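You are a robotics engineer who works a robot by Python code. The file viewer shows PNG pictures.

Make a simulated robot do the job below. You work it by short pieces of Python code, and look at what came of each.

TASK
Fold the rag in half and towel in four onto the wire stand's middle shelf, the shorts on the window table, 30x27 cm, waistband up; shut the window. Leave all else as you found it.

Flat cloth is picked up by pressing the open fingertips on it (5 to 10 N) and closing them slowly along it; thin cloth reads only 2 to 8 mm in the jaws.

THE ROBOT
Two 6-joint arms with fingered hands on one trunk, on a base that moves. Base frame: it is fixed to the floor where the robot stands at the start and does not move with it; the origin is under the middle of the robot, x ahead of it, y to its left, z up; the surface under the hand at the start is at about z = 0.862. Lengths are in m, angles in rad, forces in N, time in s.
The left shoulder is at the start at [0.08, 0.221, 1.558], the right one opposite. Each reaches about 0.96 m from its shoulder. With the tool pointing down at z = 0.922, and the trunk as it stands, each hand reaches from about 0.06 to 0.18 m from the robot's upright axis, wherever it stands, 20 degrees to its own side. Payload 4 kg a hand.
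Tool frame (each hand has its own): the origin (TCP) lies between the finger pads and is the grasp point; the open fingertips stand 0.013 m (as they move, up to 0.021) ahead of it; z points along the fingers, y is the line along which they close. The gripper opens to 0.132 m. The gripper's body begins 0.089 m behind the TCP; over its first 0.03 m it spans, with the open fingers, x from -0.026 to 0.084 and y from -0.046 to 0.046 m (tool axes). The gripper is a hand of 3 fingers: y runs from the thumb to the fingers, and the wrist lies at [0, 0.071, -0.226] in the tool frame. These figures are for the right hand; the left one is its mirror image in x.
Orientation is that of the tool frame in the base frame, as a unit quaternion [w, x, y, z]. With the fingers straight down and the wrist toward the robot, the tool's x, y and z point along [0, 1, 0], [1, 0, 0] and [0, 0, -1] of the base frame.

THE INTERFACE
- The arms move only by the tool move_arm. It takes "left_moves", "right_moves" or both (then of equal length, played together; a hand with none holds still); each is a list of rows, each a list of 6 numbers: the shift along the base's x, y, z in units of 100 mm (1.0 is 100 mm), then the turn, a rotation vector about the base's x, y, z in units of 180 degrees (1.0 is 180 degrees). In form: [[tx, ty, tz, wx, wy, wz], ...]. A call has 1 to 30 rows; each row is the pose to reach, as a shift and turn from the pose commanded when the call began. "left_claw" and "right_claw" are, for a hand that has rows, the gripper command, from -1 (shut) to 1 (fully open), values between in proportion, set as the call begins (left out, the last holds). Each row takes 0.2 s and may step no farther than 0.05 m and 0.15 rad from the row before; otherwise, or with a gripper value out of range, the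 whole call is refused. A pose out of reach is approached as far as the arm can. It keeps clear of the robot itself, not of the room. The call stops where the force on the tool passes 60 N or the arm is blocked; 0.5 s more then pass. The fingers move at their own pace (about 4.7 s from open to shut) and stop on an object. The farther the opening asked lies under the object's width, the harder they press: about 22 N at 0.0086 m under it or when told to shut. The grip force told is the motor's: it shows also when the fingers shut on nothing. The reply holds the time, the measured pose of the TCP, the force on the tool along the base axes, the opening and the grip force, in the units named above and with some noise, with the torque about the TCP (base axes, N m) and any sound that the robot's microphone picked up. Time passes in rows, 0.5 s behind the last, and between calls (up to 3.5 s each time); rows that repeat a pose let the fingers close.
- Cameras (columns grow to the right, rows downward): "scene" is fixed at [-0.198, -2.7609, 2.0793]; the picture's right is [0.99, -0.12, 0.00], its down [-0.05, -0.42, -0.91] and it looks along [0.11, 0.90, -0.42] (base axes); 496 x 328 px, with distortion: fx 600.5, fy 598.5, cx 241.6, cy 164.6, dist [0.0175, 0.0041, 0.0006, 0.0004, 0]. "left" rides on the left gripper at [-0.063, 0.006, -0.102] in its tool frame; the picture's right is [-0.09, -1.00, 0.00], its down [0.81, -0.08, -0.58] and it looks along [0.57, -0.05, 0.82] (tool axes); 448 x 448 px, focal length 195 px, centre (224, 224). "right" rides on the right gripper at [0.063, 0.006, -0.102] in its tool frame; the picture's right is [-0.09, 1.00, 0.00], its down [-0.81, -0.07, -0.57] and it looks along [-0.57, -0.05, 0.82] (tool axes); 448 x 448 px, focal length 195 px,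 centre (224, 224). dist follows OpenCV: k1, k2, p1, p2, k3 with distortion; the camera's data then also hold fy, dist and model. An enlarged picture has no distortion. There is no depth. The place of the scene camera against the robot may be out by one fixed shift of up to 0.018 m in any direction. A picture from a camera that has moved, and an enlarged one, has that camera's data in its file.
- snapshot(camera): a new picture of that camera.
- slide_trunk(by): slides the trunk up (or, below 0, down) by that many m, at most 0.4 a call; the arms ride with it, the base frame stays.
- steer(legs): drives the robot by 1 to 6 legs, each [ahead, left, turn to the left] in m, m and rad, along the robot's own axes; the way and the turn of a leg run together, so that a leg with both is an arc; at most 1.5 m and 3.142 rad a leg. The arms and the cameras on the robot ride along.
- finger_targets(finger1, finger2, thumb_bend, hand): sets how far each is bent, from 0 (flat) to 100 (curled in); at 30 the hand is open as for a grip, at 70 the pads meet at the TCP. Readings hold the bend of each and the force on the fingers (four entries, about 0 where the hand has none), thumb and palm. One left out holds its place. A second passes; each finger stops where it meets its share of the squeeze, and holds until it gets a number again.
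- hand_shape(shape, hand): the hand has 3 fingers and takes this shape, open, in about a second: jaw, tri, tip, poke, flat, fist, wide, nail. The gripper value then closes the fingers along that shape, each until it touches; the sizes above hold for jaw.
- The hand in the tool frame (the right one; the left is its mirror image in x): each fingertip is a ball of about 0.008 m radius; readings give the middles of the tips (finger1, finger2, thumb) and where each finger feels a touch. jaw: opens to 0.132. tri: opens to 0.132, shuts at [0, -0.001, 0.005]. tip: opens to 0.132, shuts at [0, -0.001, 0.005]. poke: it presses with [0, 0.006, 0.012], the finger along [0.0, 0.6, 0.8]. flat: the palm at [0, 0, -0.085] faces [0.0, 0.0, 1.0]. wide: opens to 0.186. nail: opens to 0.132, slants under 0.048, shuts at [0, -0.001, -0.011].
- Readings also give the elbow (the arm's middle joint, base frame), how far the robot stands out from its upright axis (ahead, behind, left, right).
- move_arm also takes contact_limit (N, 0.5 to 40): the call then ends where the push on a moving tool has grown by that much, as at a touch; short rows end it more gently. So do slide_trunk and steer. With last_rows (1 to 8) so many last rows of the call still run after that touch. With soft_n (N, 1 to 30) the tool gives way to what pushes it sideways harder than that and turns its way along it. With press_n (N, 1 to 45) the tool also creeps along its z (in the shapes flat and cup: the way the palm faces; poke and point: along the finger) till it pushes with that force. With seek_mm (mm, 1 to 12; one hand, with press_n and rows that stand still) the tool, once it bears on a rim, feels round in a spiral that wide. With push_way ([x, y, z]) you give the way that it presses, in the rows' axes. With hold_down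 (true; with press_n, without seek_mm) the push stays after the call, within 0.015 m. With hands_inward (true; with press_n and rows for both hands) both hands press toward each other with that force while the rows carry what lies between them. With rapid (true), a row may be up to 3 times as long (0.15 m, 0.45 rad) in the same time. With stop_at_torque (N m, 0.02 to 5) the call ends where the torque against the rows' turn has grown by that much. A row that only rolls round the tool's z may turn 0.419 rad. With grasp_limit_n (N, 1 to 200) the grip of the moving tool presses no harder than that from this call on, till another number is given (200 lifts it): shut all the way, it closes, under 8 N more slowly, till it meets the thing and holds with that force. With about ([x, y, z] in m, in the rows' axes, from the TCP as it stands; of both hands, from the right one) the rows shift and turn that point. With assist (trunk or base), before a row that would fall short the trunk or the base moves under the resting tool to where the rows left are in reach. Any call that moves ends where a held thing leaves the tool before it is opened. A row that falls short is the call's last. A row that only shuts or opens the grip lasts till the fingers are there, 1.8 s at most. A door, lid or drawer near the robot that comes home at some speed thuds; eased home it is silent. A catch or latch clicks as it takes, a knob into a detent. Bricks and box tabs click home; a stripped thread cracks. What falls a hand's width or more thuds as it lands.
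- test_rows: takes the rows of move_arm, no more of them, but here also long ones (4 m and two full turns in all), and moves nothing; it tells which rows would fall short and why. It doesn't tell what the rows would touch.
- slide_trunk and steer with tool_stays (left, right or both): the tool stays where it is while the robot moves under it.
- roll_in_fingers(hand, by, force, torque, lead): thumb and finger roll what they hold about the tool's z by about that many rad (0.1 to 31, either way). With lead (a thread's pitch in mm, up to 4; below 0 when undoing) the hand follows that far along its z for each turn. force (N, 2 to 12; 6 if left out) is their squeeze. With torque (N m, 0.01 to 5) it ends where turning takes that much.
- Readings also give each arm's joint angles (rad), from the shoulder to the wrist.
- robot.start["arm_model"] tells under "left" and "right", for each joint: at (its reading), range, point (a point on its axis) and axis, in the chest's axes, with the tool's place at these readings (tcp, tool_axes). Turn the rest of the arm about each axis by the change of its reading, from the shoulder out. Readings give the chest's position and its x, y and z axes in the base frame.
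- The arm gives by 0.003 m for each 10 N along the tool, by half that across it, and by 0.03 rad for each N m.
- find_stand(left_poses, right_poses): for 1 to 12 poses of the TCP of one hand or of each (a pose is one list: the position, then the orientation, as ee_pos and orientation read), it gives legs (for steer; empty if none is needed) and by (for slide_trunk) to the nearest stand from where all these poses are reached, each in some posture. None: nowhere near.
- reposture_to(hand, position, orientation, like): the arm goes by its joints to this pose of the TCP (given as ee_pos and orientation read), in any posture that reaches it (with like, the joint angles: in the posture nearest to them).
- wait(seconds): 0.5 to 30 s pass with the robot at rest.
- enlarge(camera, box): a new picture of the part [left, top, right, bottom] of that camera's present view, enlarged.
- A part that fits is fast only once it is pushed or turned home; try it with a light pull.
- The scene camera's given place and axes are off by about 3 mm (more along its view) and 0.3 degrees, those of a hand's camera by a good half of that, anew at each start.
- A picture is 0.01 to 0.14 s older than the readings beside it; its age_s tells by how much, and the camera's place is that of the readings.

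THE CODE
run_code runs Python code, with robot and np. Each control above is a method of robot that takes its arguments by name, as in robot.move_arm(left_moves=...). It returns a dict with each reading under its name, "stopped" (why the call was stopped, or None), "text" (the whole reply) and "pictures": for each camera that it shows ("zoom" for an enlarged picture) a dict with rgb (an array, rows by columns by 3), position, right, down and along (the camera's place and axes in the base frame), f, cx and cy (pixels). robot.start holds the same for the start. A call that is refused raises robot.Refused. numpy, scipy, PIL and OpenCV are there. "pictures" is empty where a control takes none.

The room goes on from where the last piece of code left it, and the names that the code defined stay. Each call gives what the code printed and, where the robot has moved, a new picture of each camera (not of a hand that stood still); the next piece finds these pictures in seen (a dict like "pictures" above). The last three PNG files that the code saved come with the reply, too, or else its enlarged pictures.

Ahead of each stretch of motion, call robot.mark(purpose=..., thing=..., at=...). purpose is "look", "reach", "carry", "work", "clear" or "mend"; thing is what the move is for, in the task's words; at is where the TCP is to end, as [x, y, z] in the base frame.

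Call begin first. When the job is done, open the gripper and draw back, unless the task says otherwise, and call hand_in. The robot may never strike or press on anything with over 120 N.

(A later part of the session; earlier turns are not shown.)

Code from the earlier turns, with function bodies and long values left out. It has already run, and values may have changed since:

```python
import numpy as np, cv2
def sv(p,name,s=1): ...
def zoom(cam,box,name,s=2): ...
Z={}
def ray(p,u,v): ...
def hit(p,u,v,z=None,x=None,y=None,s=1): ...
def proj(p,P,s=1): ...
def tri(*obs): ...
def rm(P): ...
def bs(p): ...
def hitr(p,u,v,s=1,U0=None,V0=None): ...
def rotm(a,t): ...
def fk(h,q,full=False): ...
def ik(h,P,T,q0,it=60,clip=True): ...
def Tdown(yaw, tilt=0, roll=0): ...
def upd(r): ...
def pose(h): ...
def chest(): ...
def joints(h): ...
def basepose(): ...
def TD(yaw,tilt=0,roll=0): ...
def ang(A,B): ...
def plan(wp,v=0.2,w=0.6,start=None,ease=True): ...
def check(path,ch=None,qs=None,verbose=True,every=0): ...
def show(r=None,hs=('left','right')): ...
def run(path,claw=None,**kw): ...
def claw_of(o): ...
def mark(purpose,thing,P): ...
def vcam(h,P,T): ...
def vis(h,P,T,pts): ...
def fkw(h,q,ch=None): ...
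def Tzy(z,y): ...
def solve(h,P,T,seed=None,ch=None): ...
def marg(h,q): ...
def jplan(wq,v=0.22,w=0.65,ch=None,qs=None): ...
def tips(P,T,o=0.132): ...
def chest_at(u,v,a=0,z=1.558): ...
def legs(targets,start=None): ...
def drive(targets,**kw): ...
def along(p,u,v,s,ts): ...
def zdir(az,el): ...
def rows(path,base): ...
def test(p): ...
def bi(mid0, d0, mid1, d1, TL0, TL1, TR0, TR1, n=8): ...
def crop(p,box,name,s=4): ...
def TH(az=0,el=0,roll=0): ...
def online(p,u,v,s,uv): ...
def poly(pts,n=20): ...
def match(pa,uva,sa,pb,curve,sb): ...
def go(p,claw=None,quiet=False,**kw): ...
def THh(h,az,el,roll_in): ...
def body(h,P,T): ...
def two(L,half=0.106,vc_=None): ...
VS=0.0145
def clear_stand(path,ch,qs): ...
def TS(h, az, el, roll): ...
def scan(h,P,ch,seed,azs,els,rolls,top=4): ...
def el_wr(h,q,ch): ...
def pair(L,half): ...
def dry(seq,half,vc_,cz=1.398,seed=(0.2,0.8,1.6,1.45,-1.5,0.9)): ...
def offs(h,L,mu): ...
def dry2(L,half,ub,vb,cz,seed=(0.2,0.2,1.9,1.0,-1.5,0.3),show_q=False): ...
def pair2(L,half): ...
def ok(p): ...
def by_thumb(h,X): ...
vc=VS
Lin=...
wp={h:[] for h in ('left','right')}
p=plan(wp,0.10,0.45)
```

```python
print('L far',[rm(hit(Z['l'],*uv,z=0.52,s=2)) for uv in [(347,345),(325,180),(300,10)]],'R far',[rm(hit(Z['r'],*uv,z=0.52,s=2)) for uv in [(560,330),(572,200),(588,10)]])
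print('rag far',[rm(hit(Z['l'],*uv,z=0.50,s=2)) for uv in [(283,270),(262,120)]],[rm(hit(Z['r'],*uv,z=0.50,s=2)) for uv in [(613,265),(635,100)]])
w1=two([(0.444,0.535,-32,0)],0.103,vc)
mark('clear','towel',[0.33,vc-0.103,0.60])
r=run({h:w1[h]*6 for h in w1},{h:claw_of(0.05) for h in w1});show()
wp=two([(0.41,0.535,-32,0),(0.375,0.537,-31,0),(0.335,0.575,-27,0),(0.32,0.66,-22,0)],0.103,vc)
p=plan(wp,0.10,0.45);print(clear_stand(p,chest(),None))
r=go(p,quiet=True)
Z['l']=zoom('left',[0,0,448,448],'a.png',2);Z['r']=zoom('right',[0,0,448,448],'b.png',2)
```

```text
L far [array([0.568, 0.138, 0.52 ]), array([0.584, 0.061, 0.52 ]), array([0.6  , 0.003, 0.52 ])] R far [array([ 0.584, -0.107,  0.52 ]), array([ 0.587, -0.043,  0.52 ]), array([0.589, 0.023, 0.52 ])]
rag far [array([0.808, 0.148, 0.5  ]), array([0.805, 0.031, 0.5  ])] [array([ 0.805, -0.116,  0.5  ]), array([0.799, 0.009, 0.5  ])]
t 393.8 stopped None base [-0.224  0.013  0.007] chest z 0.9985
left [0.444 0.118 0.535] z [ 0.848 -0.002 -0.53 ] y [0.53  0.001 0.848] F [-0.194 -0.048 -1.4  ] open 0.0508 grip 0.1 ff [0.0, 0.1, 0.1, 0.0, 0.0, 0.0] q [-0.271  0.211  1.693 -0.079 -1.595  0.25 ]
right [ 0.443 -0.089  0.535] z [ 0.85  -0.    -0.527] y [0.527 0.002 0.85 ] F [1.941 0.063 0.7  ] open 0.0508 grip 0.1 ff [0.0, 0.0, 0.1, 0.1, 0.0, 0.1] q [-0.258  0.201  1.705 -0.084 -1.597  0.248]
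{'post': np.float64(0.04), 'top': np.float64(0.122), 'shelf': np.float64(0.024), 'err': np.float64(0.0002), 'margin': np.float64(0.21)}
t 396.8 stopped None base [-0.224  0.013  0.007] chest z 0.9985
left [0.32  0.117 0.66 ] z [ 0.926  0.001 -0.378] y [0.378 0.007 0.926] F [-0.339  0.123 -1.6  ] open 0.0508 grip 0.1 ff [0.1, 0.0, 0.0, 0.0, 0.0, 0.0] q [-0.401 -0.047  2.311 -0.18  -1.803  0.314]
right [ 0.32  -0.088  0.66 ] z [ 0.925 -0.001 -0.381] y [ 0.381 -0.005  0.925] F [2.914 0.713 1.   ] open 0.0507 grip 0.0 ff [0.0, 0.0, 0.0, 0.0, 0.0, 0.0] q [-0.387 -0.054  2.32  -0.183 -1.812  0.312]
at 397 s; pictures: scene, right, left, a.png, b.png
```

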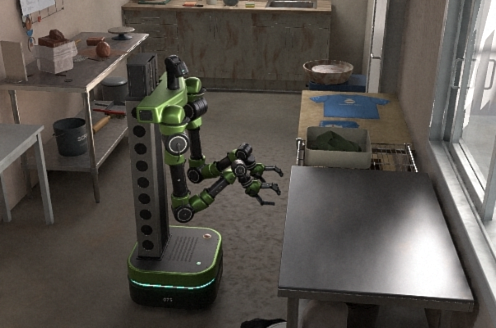

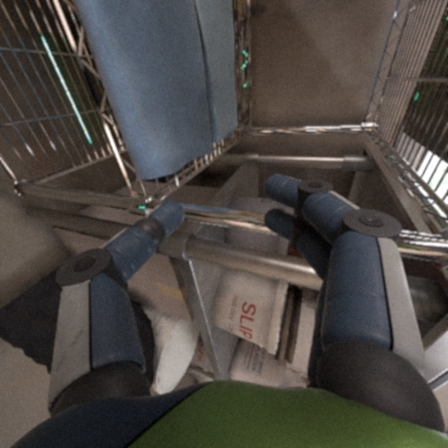

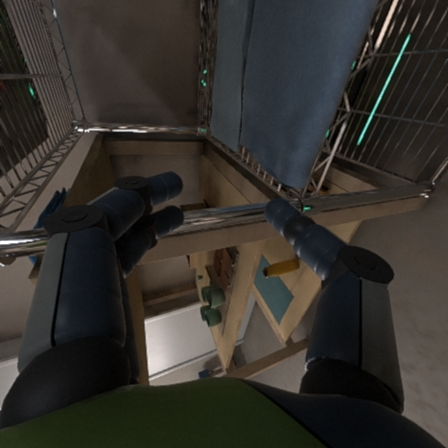

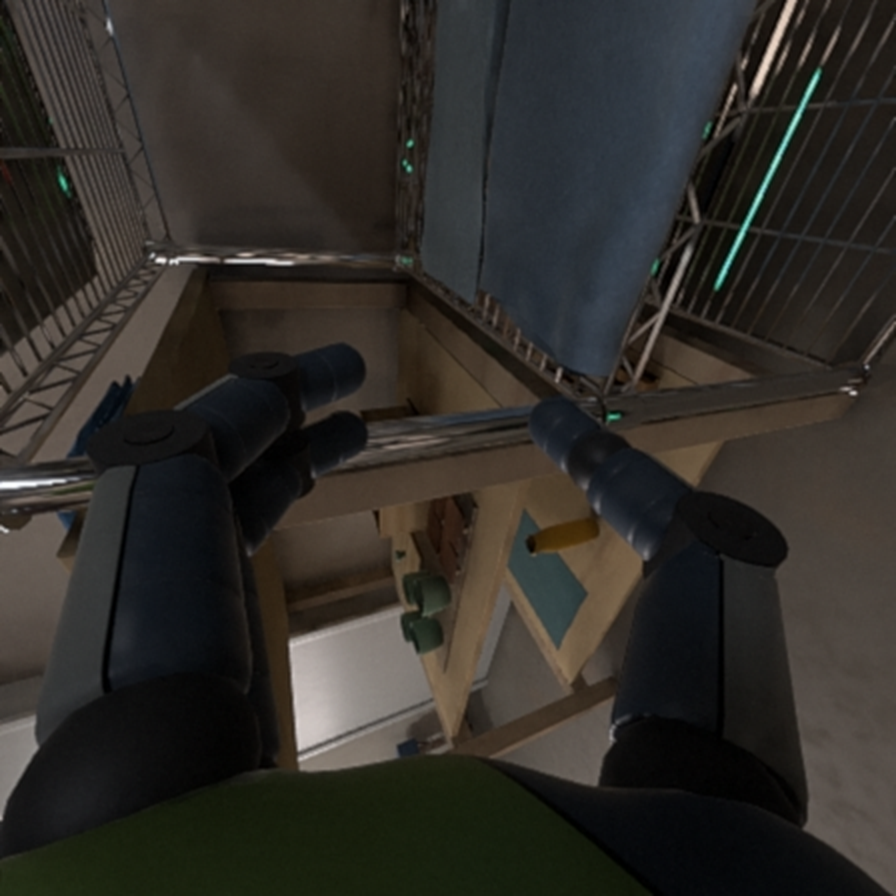

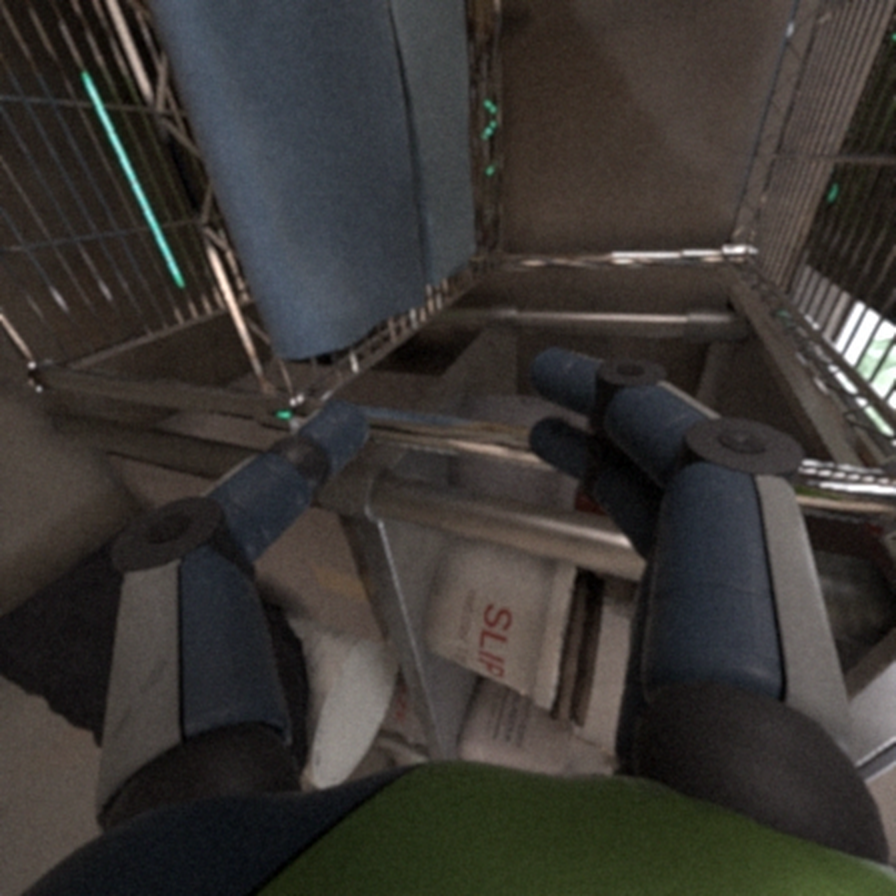

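```python
print('L nose',[rm(hit(Z['l'],*uv,z=0.508,s=2)) for uv in [(610,375),(690,180),(752,10)]])
print('R nose',[rm(hit(Z['r'],*uv,z=0.508,s=2)) for uv in [(283,357),(220,190),(158,10)]])
print('L far',[rm(hit(Z['l'],*uv,z=0.52,s=2)) for uv in [(482,288),(487,170),(508,10)]],'R far',[rm(hit(Z['r'],*uv,z=0.52,s=2)) for uv in [(428,282),(413,150),(390,10)]])
P,res=tri((Z['l'],487,170,2),(Z['r'],400,40,2));
print('shelf front',[rm(hit(Z['r'],*uv,z=0.492,s=2)) for uv in [(262,385),(215,270)]],[rm(hit(Z['l'],*uv,z=0.492,s=2)) for uv in [(607,392)]])
Z['l']=zoom('left',[190,0,390,200],'a.png',2);Z['r']=zoom('right',[60,0,260,200],'b.png',2)
for k,n in (('l','a.png'),('r','b.png')):
    sv((np.clip(Z[k]['rgb']/255.,0,1)**0.6*255).astype(np.uint8),n,2)
```

```text
L nose [array([0.403, 0.15 , 0.508]), array([0.398, 0.044, 0.508]), array([ 0.398, -0.013,  0.508])]
R nose [array([ 0.403, -0.111,  0.508]), array([ 0.401, -0.021,  0.508]), array([0.402, 0.041, 0.508])]
L far [array([0.574, 0.138, 0.52 ]), array([0.595, 0.047, 0.52 ]), array([ 0.594, -0.047,  0.52 ])] R far [array([ 0.598, -0.112,  0.52 ]), array([ 0.6  , -0.006,  0.52 ]), array([0.59 , 0.073, 0.52 ])]
shelf front [array([ 0.392, -0.127,  0.492]), array([ 0.392, -0.057,  0.492])] [array([0.414, 0.17 , 0.492])]
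at 397 s; pictures: a.png, b.png
```

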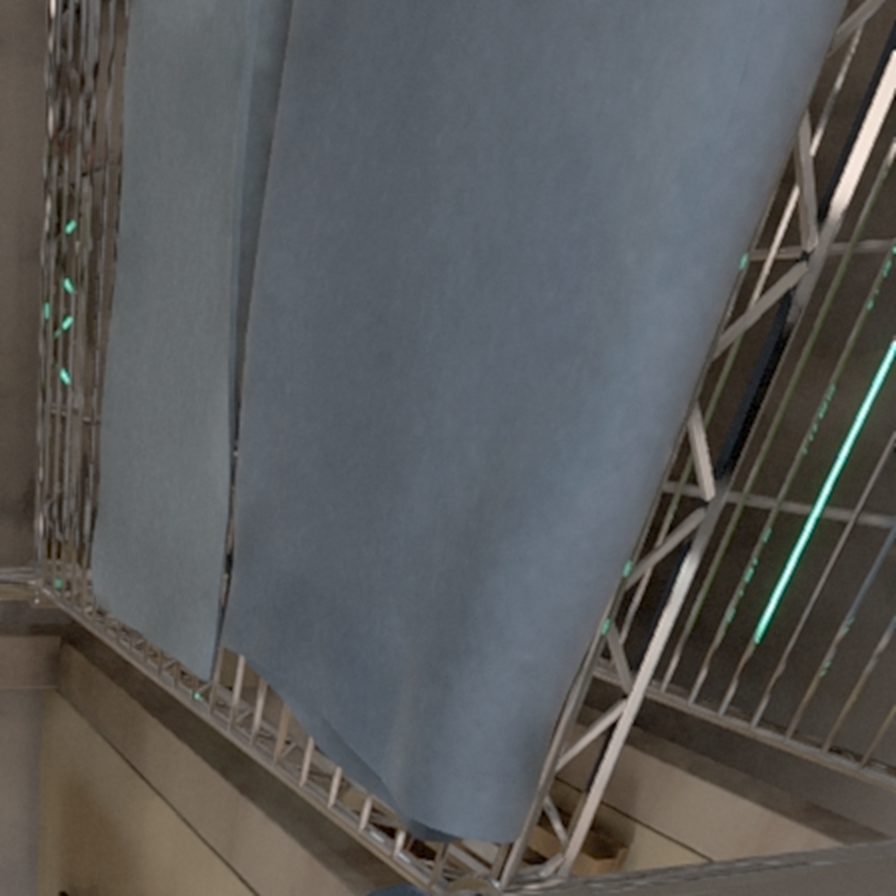

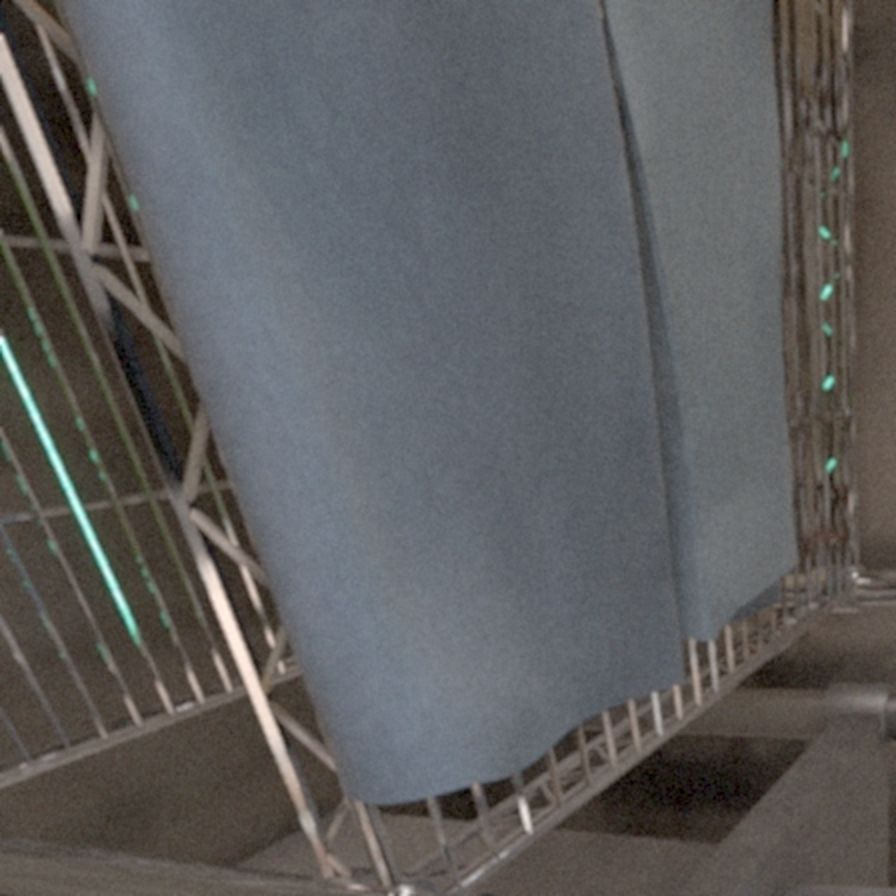

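```python
wp=two([(0.36,0.575,-22,0),(0.395,0.546,-22,0)],0.092,0.018)
mark('work','towel',[0.428,0.018-0.092,0.545])
p=plan(wp,0.14,0.5)
w2=two([(0.428,0.545,-22,0)],0.092,0.018)
p2=plan(w2,0.04,0.5,start={h:p[h][-1] for h in p},ease=False)
pp={h:p[h]+p2[h]+[p2[h][-1]] for h in p}
print(clear_stand(pp,chest(),None))
r=go(pp,quiet=True)
Z['l1']=zoom('left',[0,0,448,448],'a.png',2);Z['r1']=zoom('right',[0,0,448,448],'b.png',2)
mark('clear','towel',[0.33,-0.085,0.66])
wp=two([(0.385,0.552,-22,0),(0.335,0.66,-22,0)],0.10,0.016)
r=go(plan(wp,0.15,0.5),quiet=True)
Z['l']=zoom('left',[0,0,448,448],'a.png',2);Z['r']=zoom('right',[0,0,448,448],'b.png',2)
for k,n in (('l','a.png'),('r','b.png')):
    sv((np.clip(Z[k]['rgb']/255.,0,1)**0.7*255).astype(np.uint8),n,2)
```

```text
{'post': np.float64(0.051), 'top': np.float64(0.15), 'shelf': np.float64(0.034), 'err': np.float64(0.0002), 'margin': np.float64(0.24)}
t 399.8 stopped None base [-0.224  0.013  0.007] chest z 0.9985
left [0.428 0.11  0.545] z [ 0.929  0.002 -0.371] y [ 0.371 -0.001  0.929] F [-0.41   0.414 -1.1  ] open 0.0508 grip 0.0 ff [0.1, 0.1, 0.1, 0.0, 0.1, 0.0] q [-0.321  0.093  1.782 -0.154 -1.405  0.305]
right [ 0.428 -0.074  0.545] z [ 0.927 -0.001 -0.374] y [0.374 0.005 0.927] F [2.208 0.232 1.4  ] open 0.0504 grip 0.1 ff [0.0, 0.0, 0.0, 0.0, 0.0, 0.0] q [-0.319  0.094  1.784 -0.157 -1.412  0.314]
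t 401.8 stopped None base [-0.224  0.013  0.007] chest z 0.9984
left [0.335 0.116 0.66 ] z [ 0.927 -0.004 -0.374] y [ 0.374 -0.005  0.927] F [-0.242  0.147 -1.6  ] open 0.0508 grip 0.1 ff [0.0, 0.1, 0.1, 0.0, 0.1, 0.0] q [-0.387 -0.014  2.272 -0.18  -1.796  0.293]
right [ 0.334 -0.084  0.66 ] z [ 0.926  0.004 -0.378] y [ 0.378 -0.003  0.926] F [2.67  0.448 0.9  ] open 0.0498 grip 0.1 ff [0.1, 0.1, 0.0, 0.0, 0.1, 0.1] q [-0.379 -0.019  2.279 -0.176 -1.799  0.304]
at 402 s; pictures: scene, right, left, a.png, b.png
```

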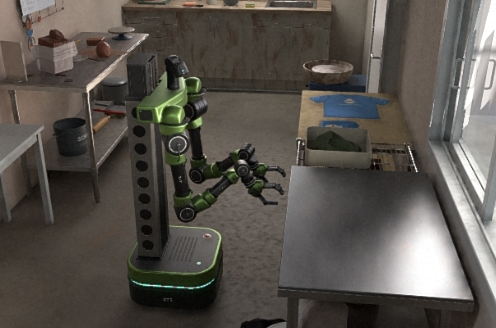

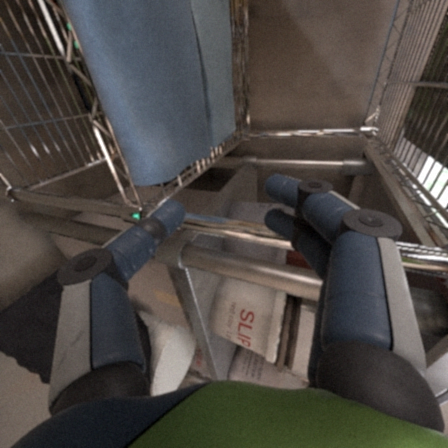

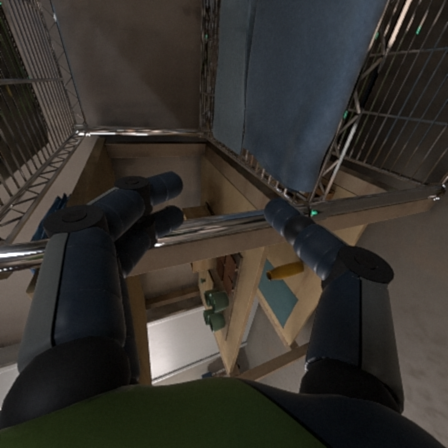

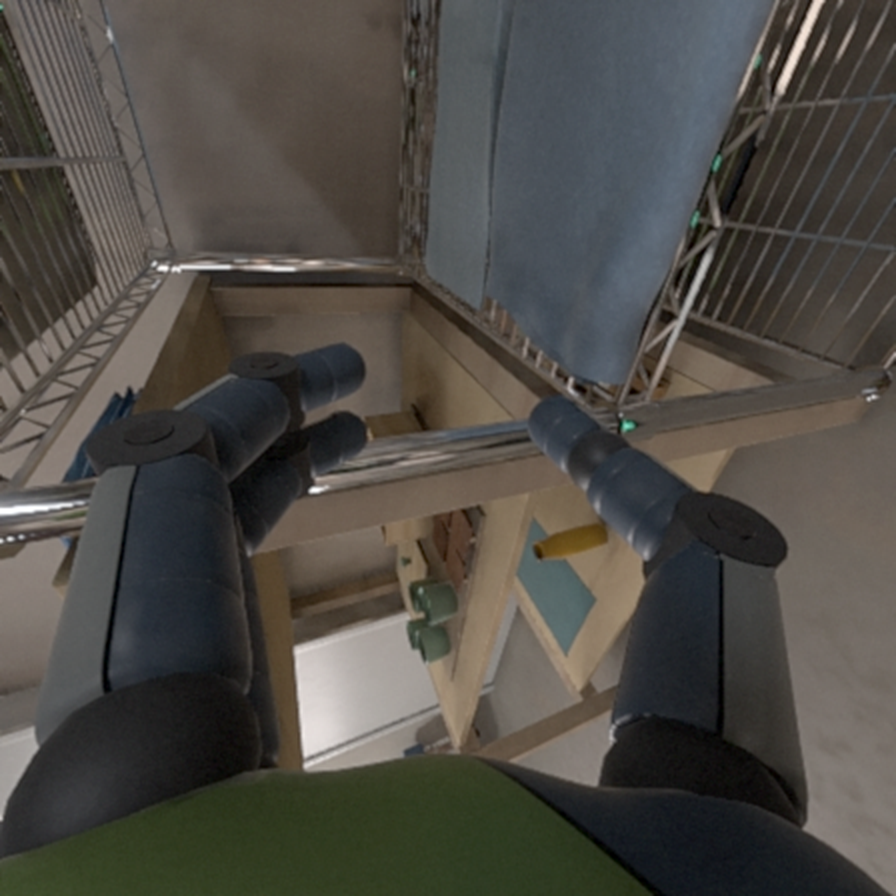

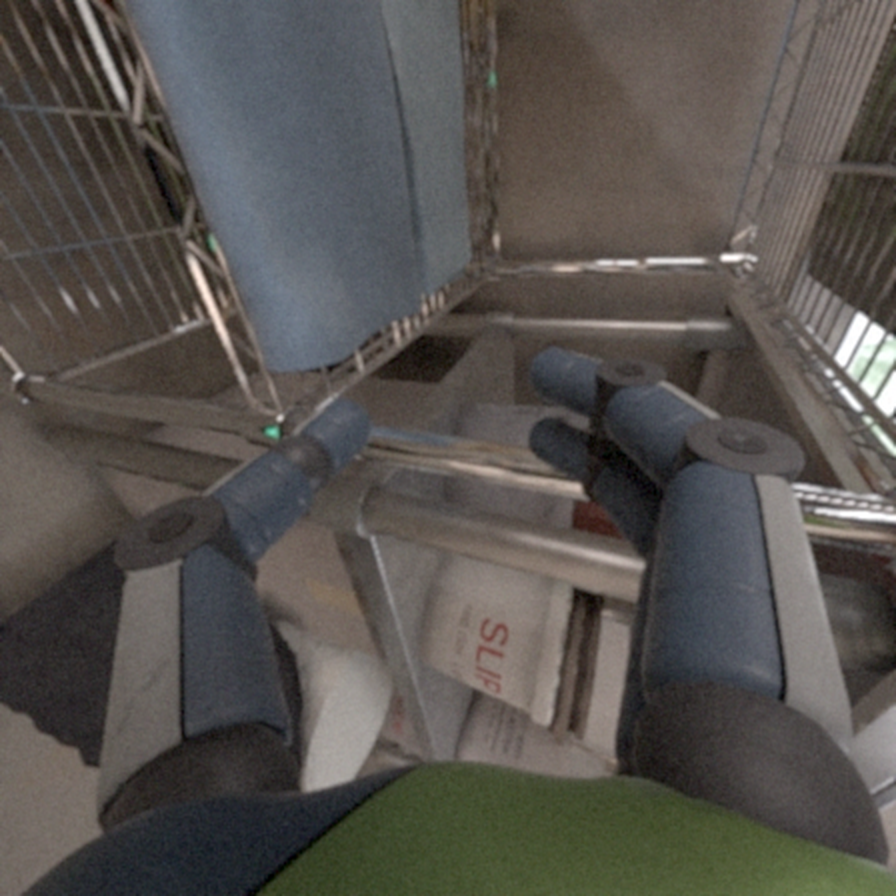

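```python
print('L nose',[rm(hit(Z['l'],*uv,z=0.508,s=2)) for uv in [(628,383),(700,190),(772,10)]])
print('R nose',[rm(hit(Z['r'],*uv,z=0.508,s=2)) for uv in [(270,368),(205,215),(135,10)]])
print('L far',[rm(hit(Z['l'],*uv,z=0.52,s=2)) for uv in [(486,295),(492,170),(513,10)]],'R far',[rm(hit(Z['r'],*uv,z=0.52,s=2)) for uv in [(421,296),(405,150),(383,10)]])
print('rail',[rm(hit(Z['l'],*uv,z=0.492,s=2)) for uv in [(626,402),(662,298)]],[rm(hit(Z['r'],*uv,z=0.492,s=2)) for uv in [(277,405),(240,310)]])
for k,n in (('l1','a.png'),('r1','b.png')):
    sv((np.clip(Z[k]['rgb']/255.,0,1)**0.7*255).astype(np.uint8),n,2)
```

```text
L nose [array([0.402, 0.148, 0.508]), array([0.403, 0.047, 0.508]), array([ 0.402, -0.012,  0.508])]
R nose [array([ 0.405, -0.108,  0.508]), array([ 0.402, -0.026,  0.508]), array([0.406, 0.044, 0.508])]
L far [array([0.58, 0.14, 0.52]), array([0.599, 0.045, 0.52 ]), array([ 0.597, -0.047,  0.52 ])] R far [array([ 0.596, -0.115,  0.52 ]), array([ 0.602, -0.001,  0.52 ]), array([0.596, 0.077, 0.52 ])]
rail [array([0.411, 0.168, 0.492]), array([0.414, 0.1  , 0.492])] [array([ 0.413, -0.14 ,  0.492]), array([ 0.413, -0.075,  0.492])]
at 402 s; pictures: a.png, b.png
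```

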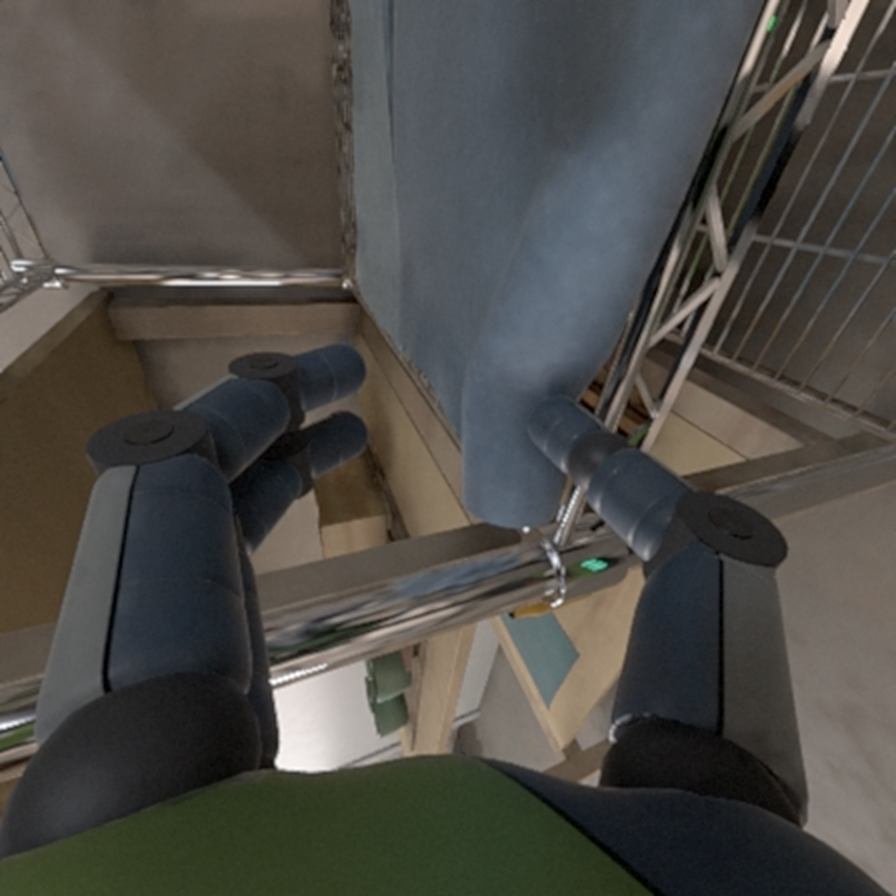

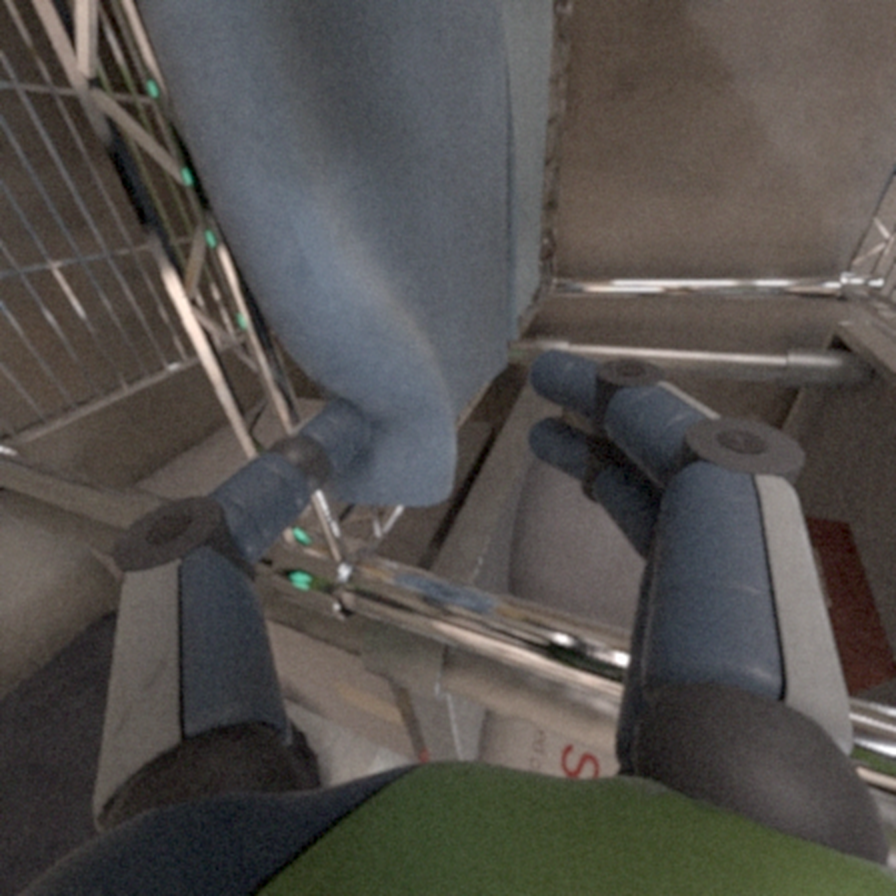

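```python
mark('reach','shorts',[0.335,-0.084,1.06])
r=upd(robot.slide_trunk(by=0.40));show()
Z['l']=zoom('left',[0,0,448,448],'a.png',2);Z['r']=zoom('right',[0,0,448,448],'b.png',2)
Z['s']=zoom('scene',[298,112,380,170],'c.png',2)
def gam(p,name,g=0.6,s=2): sv((np.clip(p['rgb']/255.,0,1)**g*255).astype(np.uint8),name,s)
gam(Z['s'],'c.png');gam(Z['l'],'a.png',0.75);gam(Z['r'],'b.png',0.75)
```

```text
t 407.2 stopped None base [-0.224  0.013  0.007] chest z 1.398
left [0.335 0.116 1.059] z [ 0.927 -0.004 -0.374] y [ 0.374 -0.005  0.927] F [-0.363  0.22  -1.5  ] open 0.0508 grip 0.0 ff [0.0, 0.0, 0.1, 0.1, 0.1, 0.0] q [-0.387 -0.014  2.271 -0.18  -1.794  0.291]
right [ 0.335 -0.084  1.058] z [ 0.926  0.005 -0.377] y [ 0.377 -0.004  0.926] F [2.888 0.398 1.   ] open 0.0498 grip 0.0 ff [0.0, 0.0, 0.1, 0.1, 0.0, 0.0] q [-0.38  -0.019  2.278 -0.176 -1.796  0.307]
at 407 s; pictures: scene, right, left, c.png, a.png, b.png
```

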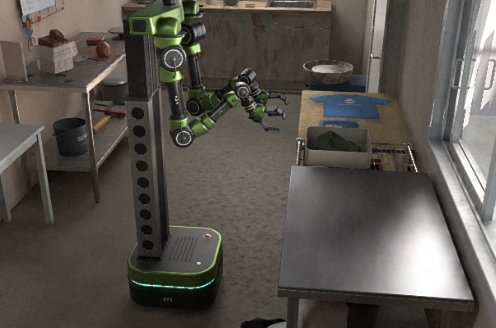

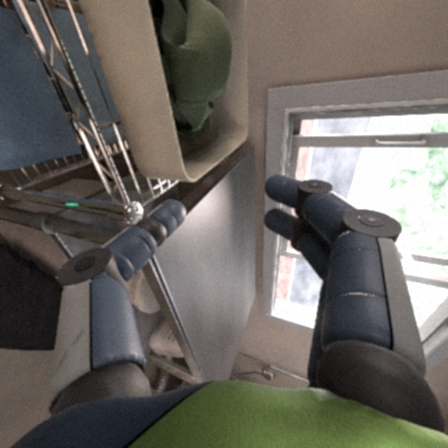

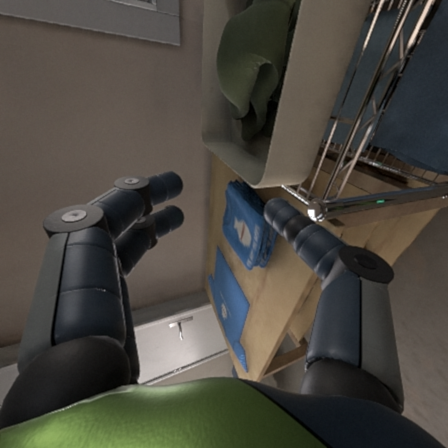

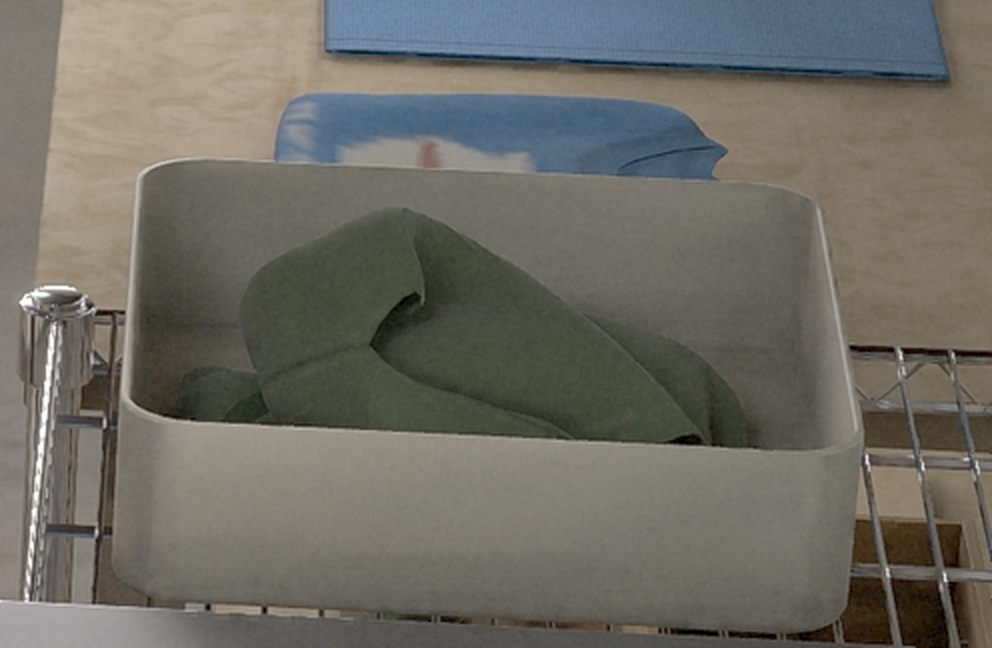

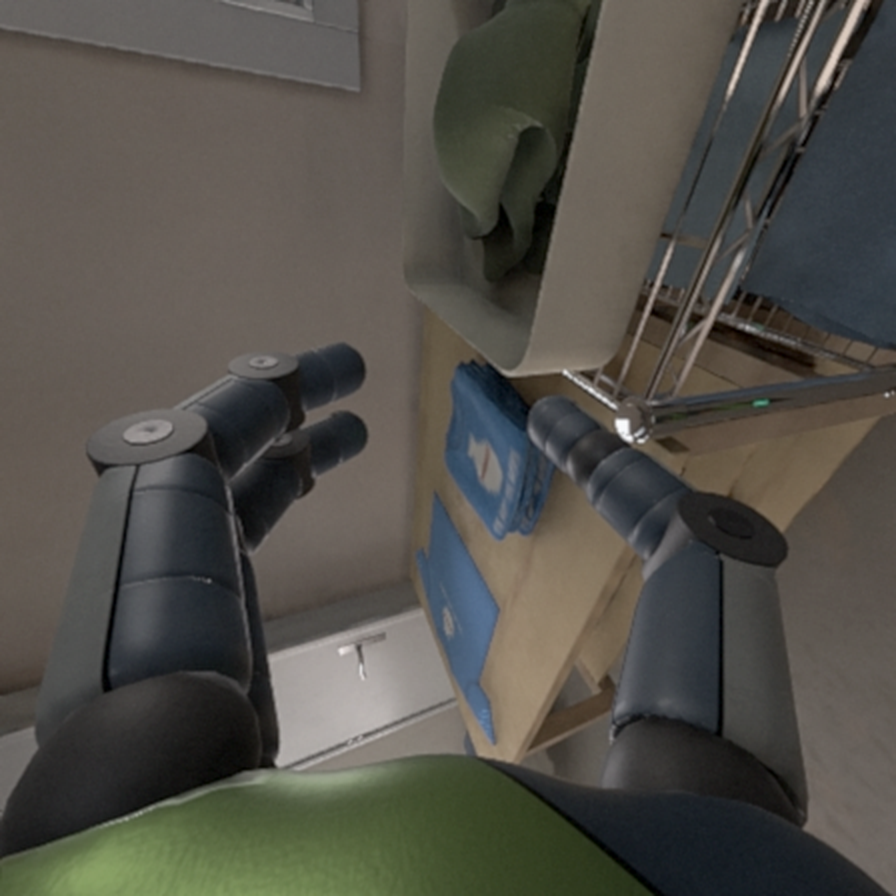

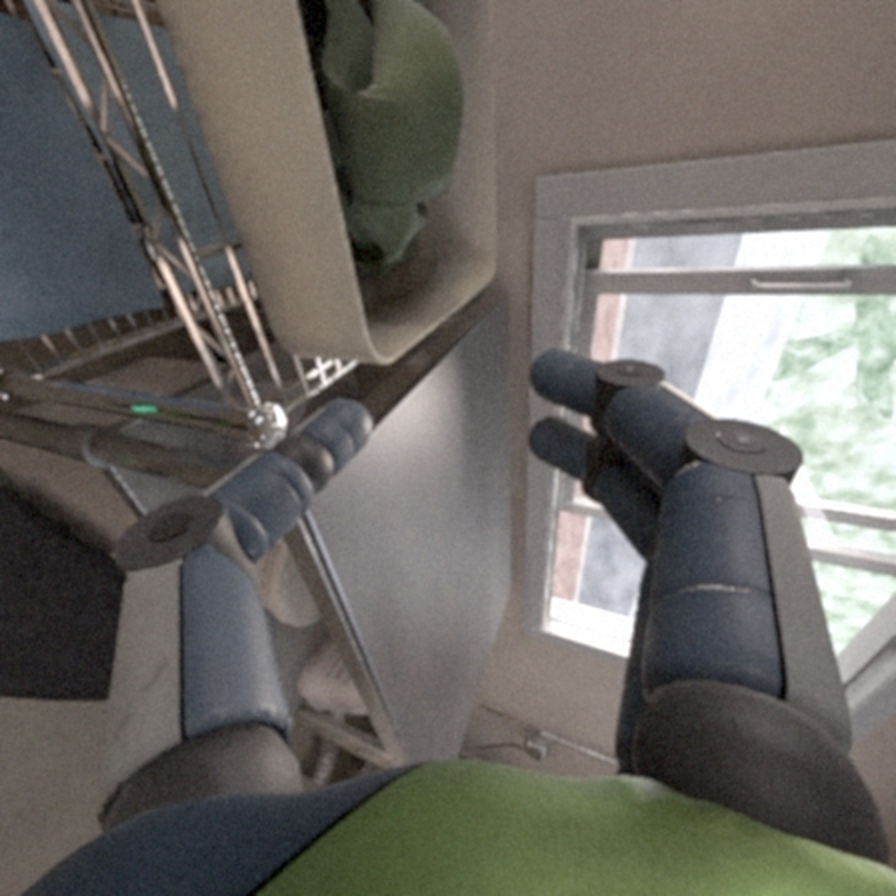

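```python
Z['w_r5']=Z['r'];Z['w_r5z']=zoom('right',[340,100,448,180],'b.png',2)
Z['t_l0']=Z['l'];Z['t_r0']=Z['r'];Z['t_s0']=Z['s']
mark('reach','shorts',[0.46,0.0,1.21])
r=upd(robot.slide_trunk(by=0.15))
r=drive([(-0.10,-0.09,0)]);show()
Z['l']=zoom('left',[0,0,448,448],'a.png',2);gam(Z['l'],'a.png',0.75)
uv=proj(seen['left'],bs([[0.45,-0.12,0.95],[0.76,-0.12,0.95],[0.76,0.16,0.95],[0.45,0.16,0.95]]));print(uv)
```

```text
t 411.9 stopped None base [-0.104 -0.093  0.001] chest z 1.5474
left [0.458 0.01  1.21 ] z [ 0.927 -0.01  -0.374] y [ 0.374 -0.008  0.927] F [-0.337  0.535 -1.4  ] open 0.0508 grip 0.1 ff [0.0, 0.0, 0.0, 0.0, 0.1, 0.0] q [-0.389 -0.012  2.274 -0.182 -1.798  0.293]
right [ 0.457 -0.19   1.21 ] z [ 0.927 -0.001 -0.375] y [ 0.375 -0.006  0.927] F [2.912 0.301 0.7  ] open 0.0498 grip 0.0 ff [0.0, 0.0, 0.0, 0.1, 0.1, 0.1] q [-0.38  -0.017  2.281 -0.176 -1.801  0.305]
[[ 361.991 -269.762]
 [ 202.265  -34.979]
 [ 199.605  136.762]
 [ 262.866  186.775]]
at 412 s; pictures: scene, right, left, b.png, a.png
```

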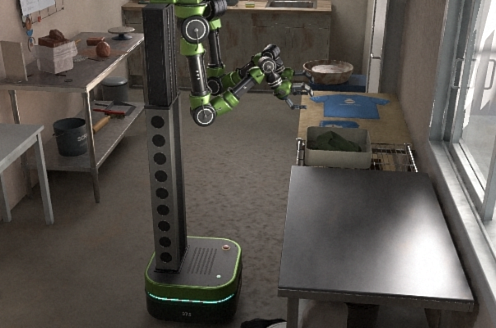

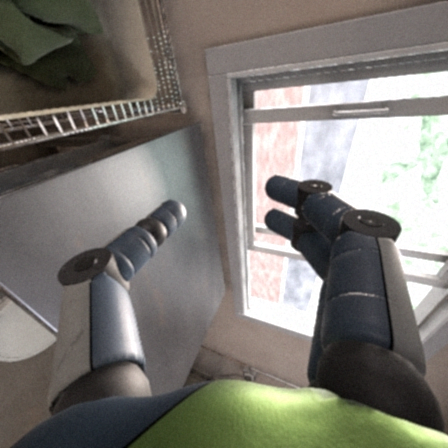

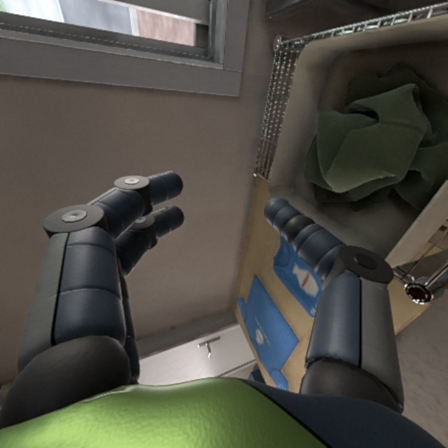

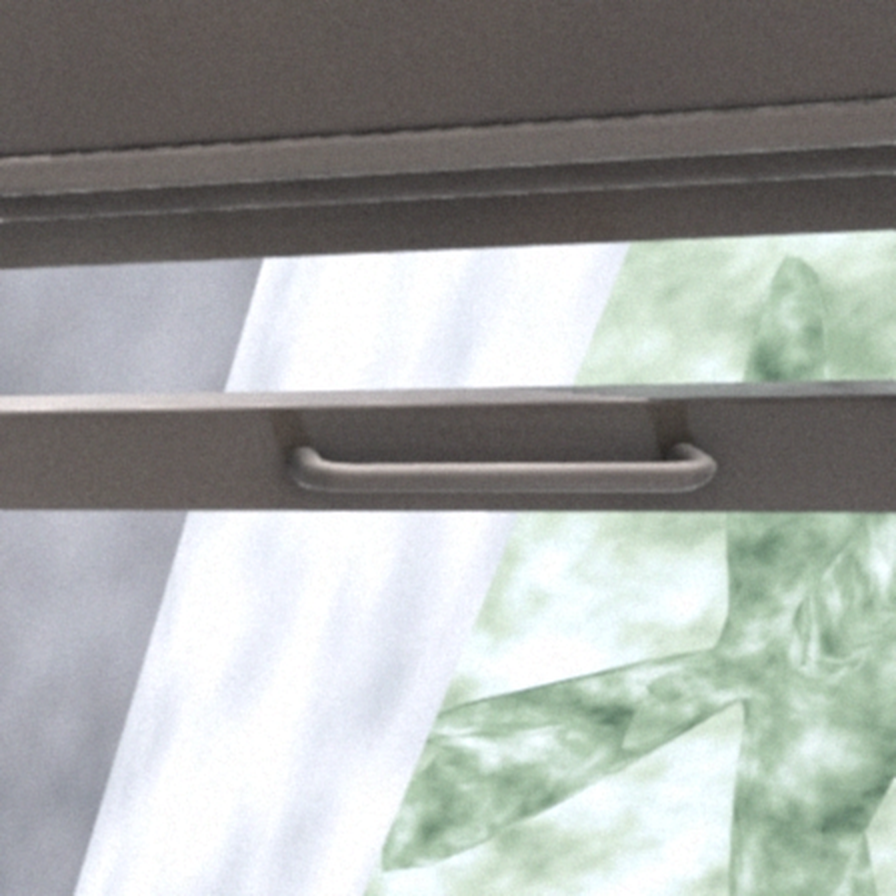

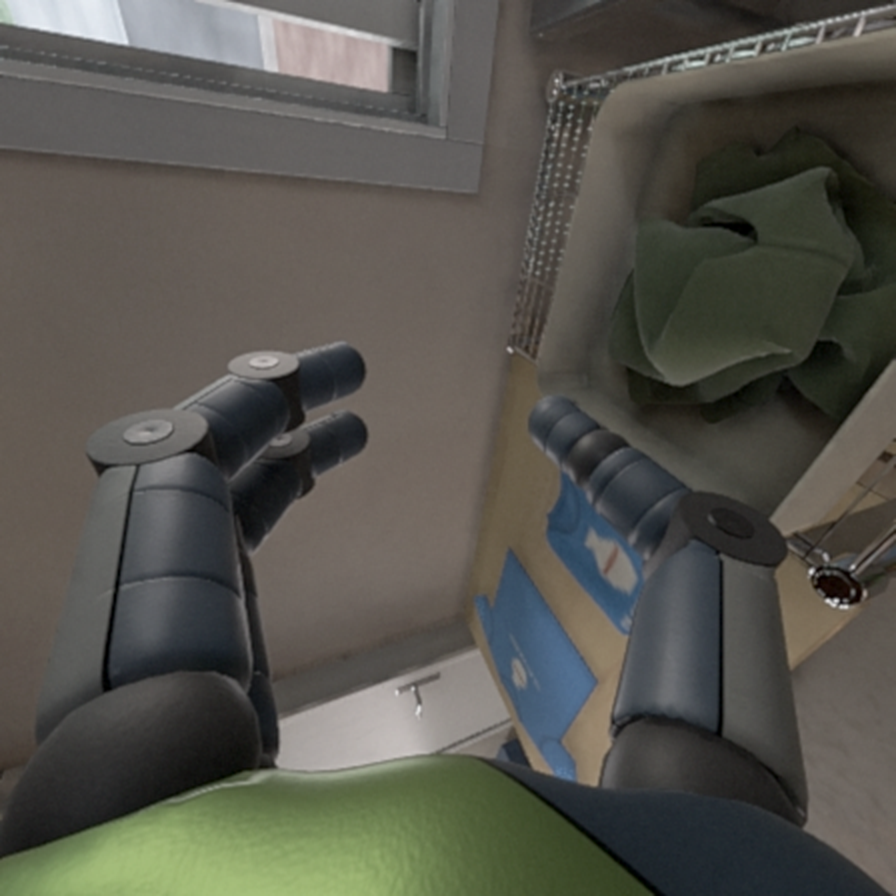

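```python
Z['w_r6z']=zoom('right',[310,70,410,150],'b.png',2)
Z['w_r6']=seen['right']
Z['hl']=zoom('left',[298,58,448,218],'a.png',2)
Z['hr']=zoom('right',[0,0,120,120],'b.png',2)
Z['hs']=zoom('scene',[305,120,375,166],'c.png',2)
def boost(p,name,s=2,lo=1,hi=97,box=None):
    a=p['rgb'].astype(float);b=a if box is None else a[box[1]:box[3],box[0]:box[2]]
    l,h_=np.percentile(b,lo),np.percentile(b,hi);sv((np.clip((a-l)/(h_-l),0,1)**0.8*255).astype(np.uint8),name,s)
boost(Z['hl'],'a.png',box=(60,80,400,380));boost(Z['hr'],'b.png',box=(0,0,350,300));boost(Z['hs'],'c.png',box=(130,70,330,180))
```

```text
at 412 s; pictures: a.png, b.png, c.png
```

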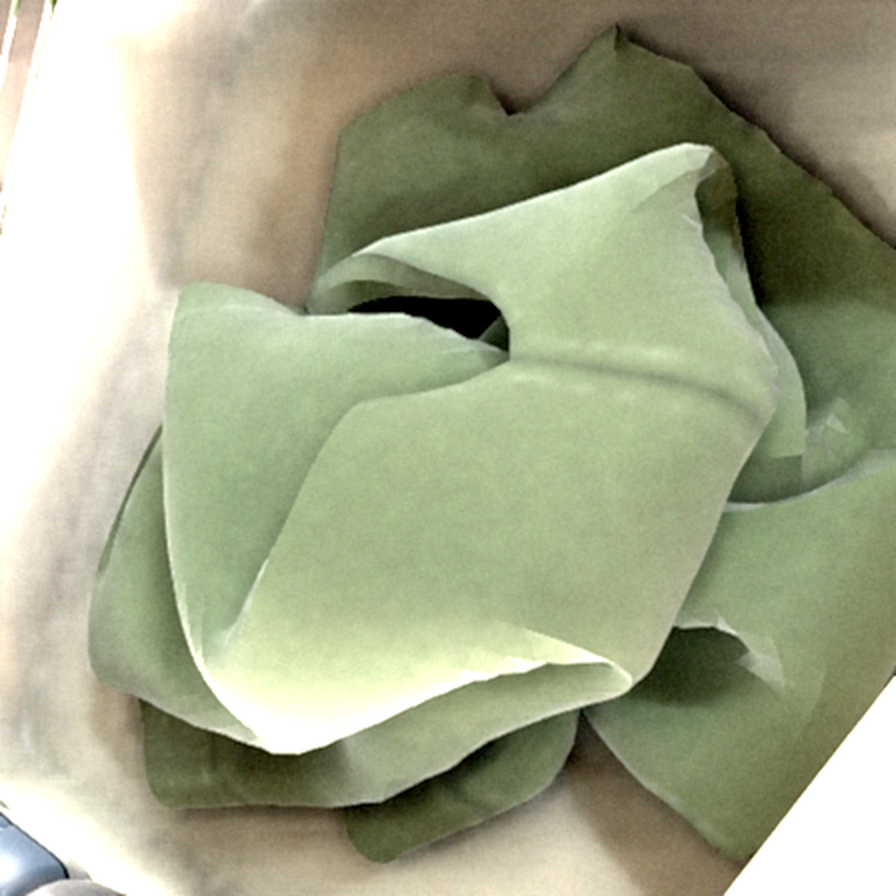

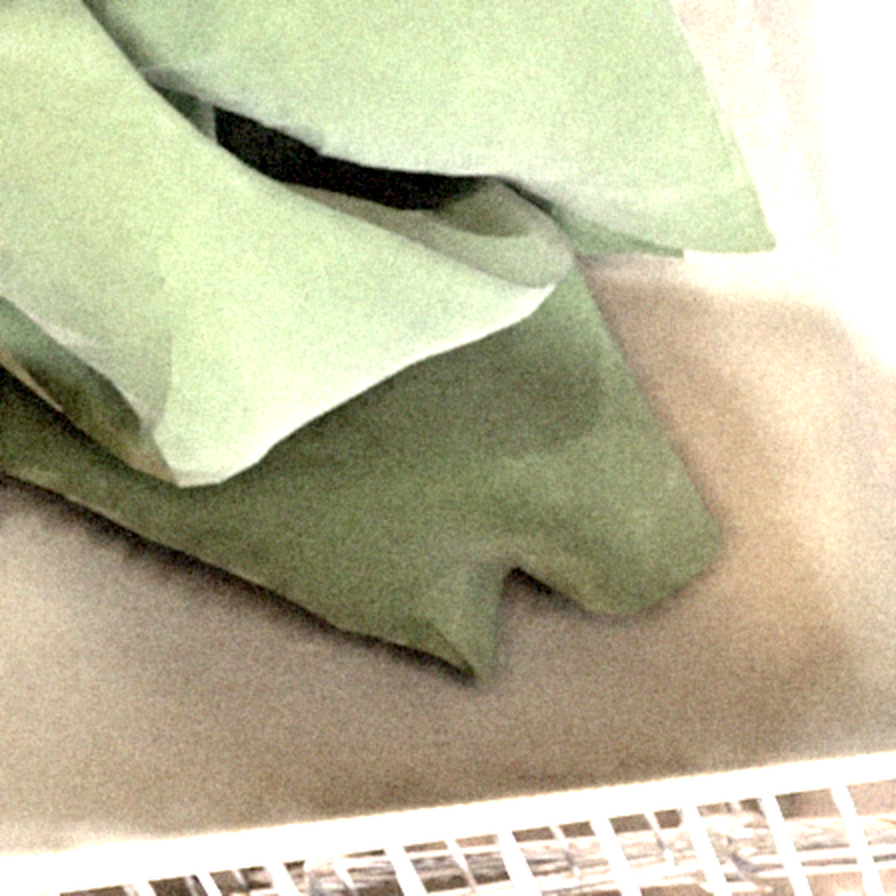

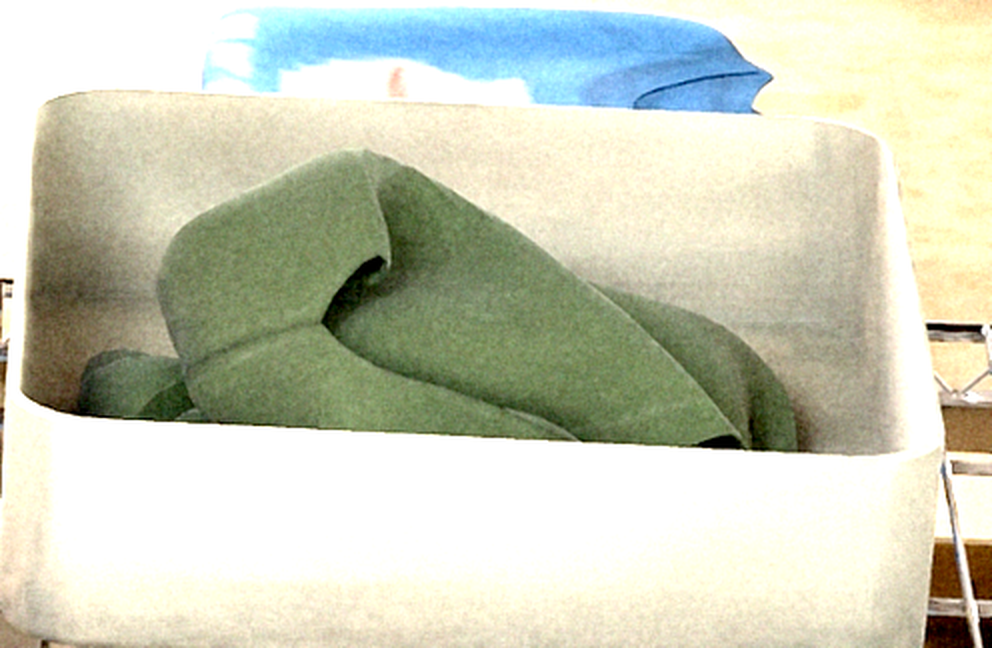

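```python
for nm,a,b in [('apex',(511,359),(325,323)),('seam end',(772,415),(196,366)),('inseam kink',(356,405),(387,267)),('fold top',(228,642),(377,195)),('top',(285,750),(365,150)),('near left',(632,680),(170,240)),('hem corner',(182,287),(742,440)),('inseam2',(362,251),(578,440)),('inseam2b',(500,300),(380,368))]:
    P,res=tri((Z['hl'],*a,2),(Z['hs'],*b,2));print(nm,rm(P),res)
for nm,a,b in [('hem corner',(182,287),(775,246)),('inseam2',(362,251),(555,287)),('near right',(700,146),(185,486)),('low tip',(615,28),(482,678)),('notch',(512,114),(512,567)),('hem end',(420,320),(325,150))]:
    P,res=tri((Z['hl'],*a,2),(Z['hr'],*b,2));print(nm,rm(P),res)
cv=[(325,323),(345,290),(387,267),(385,230),(377,195),(365,150),(300,165),(200,215),(162,260),(165,310),(196,366)]
for a in [(470,378),(420,392),(356,405),(300,500),(262,575),(228,642),(285,750),(420,700),(632,680),(700,560)]:
    print(a,match(Z['hl'],a,2,Z['hs'],cv,2))
```

```text
apex [ 0.558 -0.035  0.948] [0.0005, 0.0005]
seam end [ 0.513 -0.031  0.928] [0.0025, 0.0025]
inseam kink [ 0.579 -0.021  0.965] [0.0006, 0.0006]
fold top [0.579 0.042 0.969] [0.0049, 0.0049]
top [0.565 0.069 0.966] [0.0078, 0.0078]
near left [0.501 0.023 0.951] [0.0045, 0.0045]
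hem corner [ 0.701 -0.038  0.913] [0.0006, 0.0006]
inseam2 [ 0.642 -0.053  0.914] [0.0048, 0.0048]
inseam2b [ 0.576 -0.046  0.936] [0.0017, 0.0017]
hem corner [ 0.693 -0.039  0.921] [0.0004, 0.0004]
inseam2 [ 0.623 -0.054  0.934] [0.0025, 0.0025]
near right [ 0.563 -0.081  0.907] [0.0003, 0.0003]
low tip [ 0.615 -0.108  0.88 ] [0.0006, 0.0006]
notch [ 0.631 -0.089  0.882] [0.0004, 0.0004]
hem end [ 0.597 -0.04   0.93 ] [0.0001, 0.0001]
(470, 378) (array([ 0.561, -0.03 ,  0.953]), 0.0001)
(420, 392) (array([ 0.568, -0.026,  0.96 ]), 0.0)
(356, 405) (array([ 0.578, -0.021,  0.967]), 0.0)
(300, 500) (array([0.576, 0.002, 0.976]), 0.0)
(262, 575) (array([0.572, 0.02 , 0.984]), 0.0)
(228, 642) (array([0.571, 0.038, 0.985]), 0.0015)
(285, 750) (array([0.582, 0.081, 0.927]), 0.0001)
(420, 700) (array([0.529, 0.039, 0.965]), 0.0004)
(632, 680) (array([0.503, 0.026, 0.933]), 0.0)
(700, 560) (array([ 0.503, -0.003,  0.937]), 0.0004)
at 412 s; pictures: none, as the robot has not moved
```

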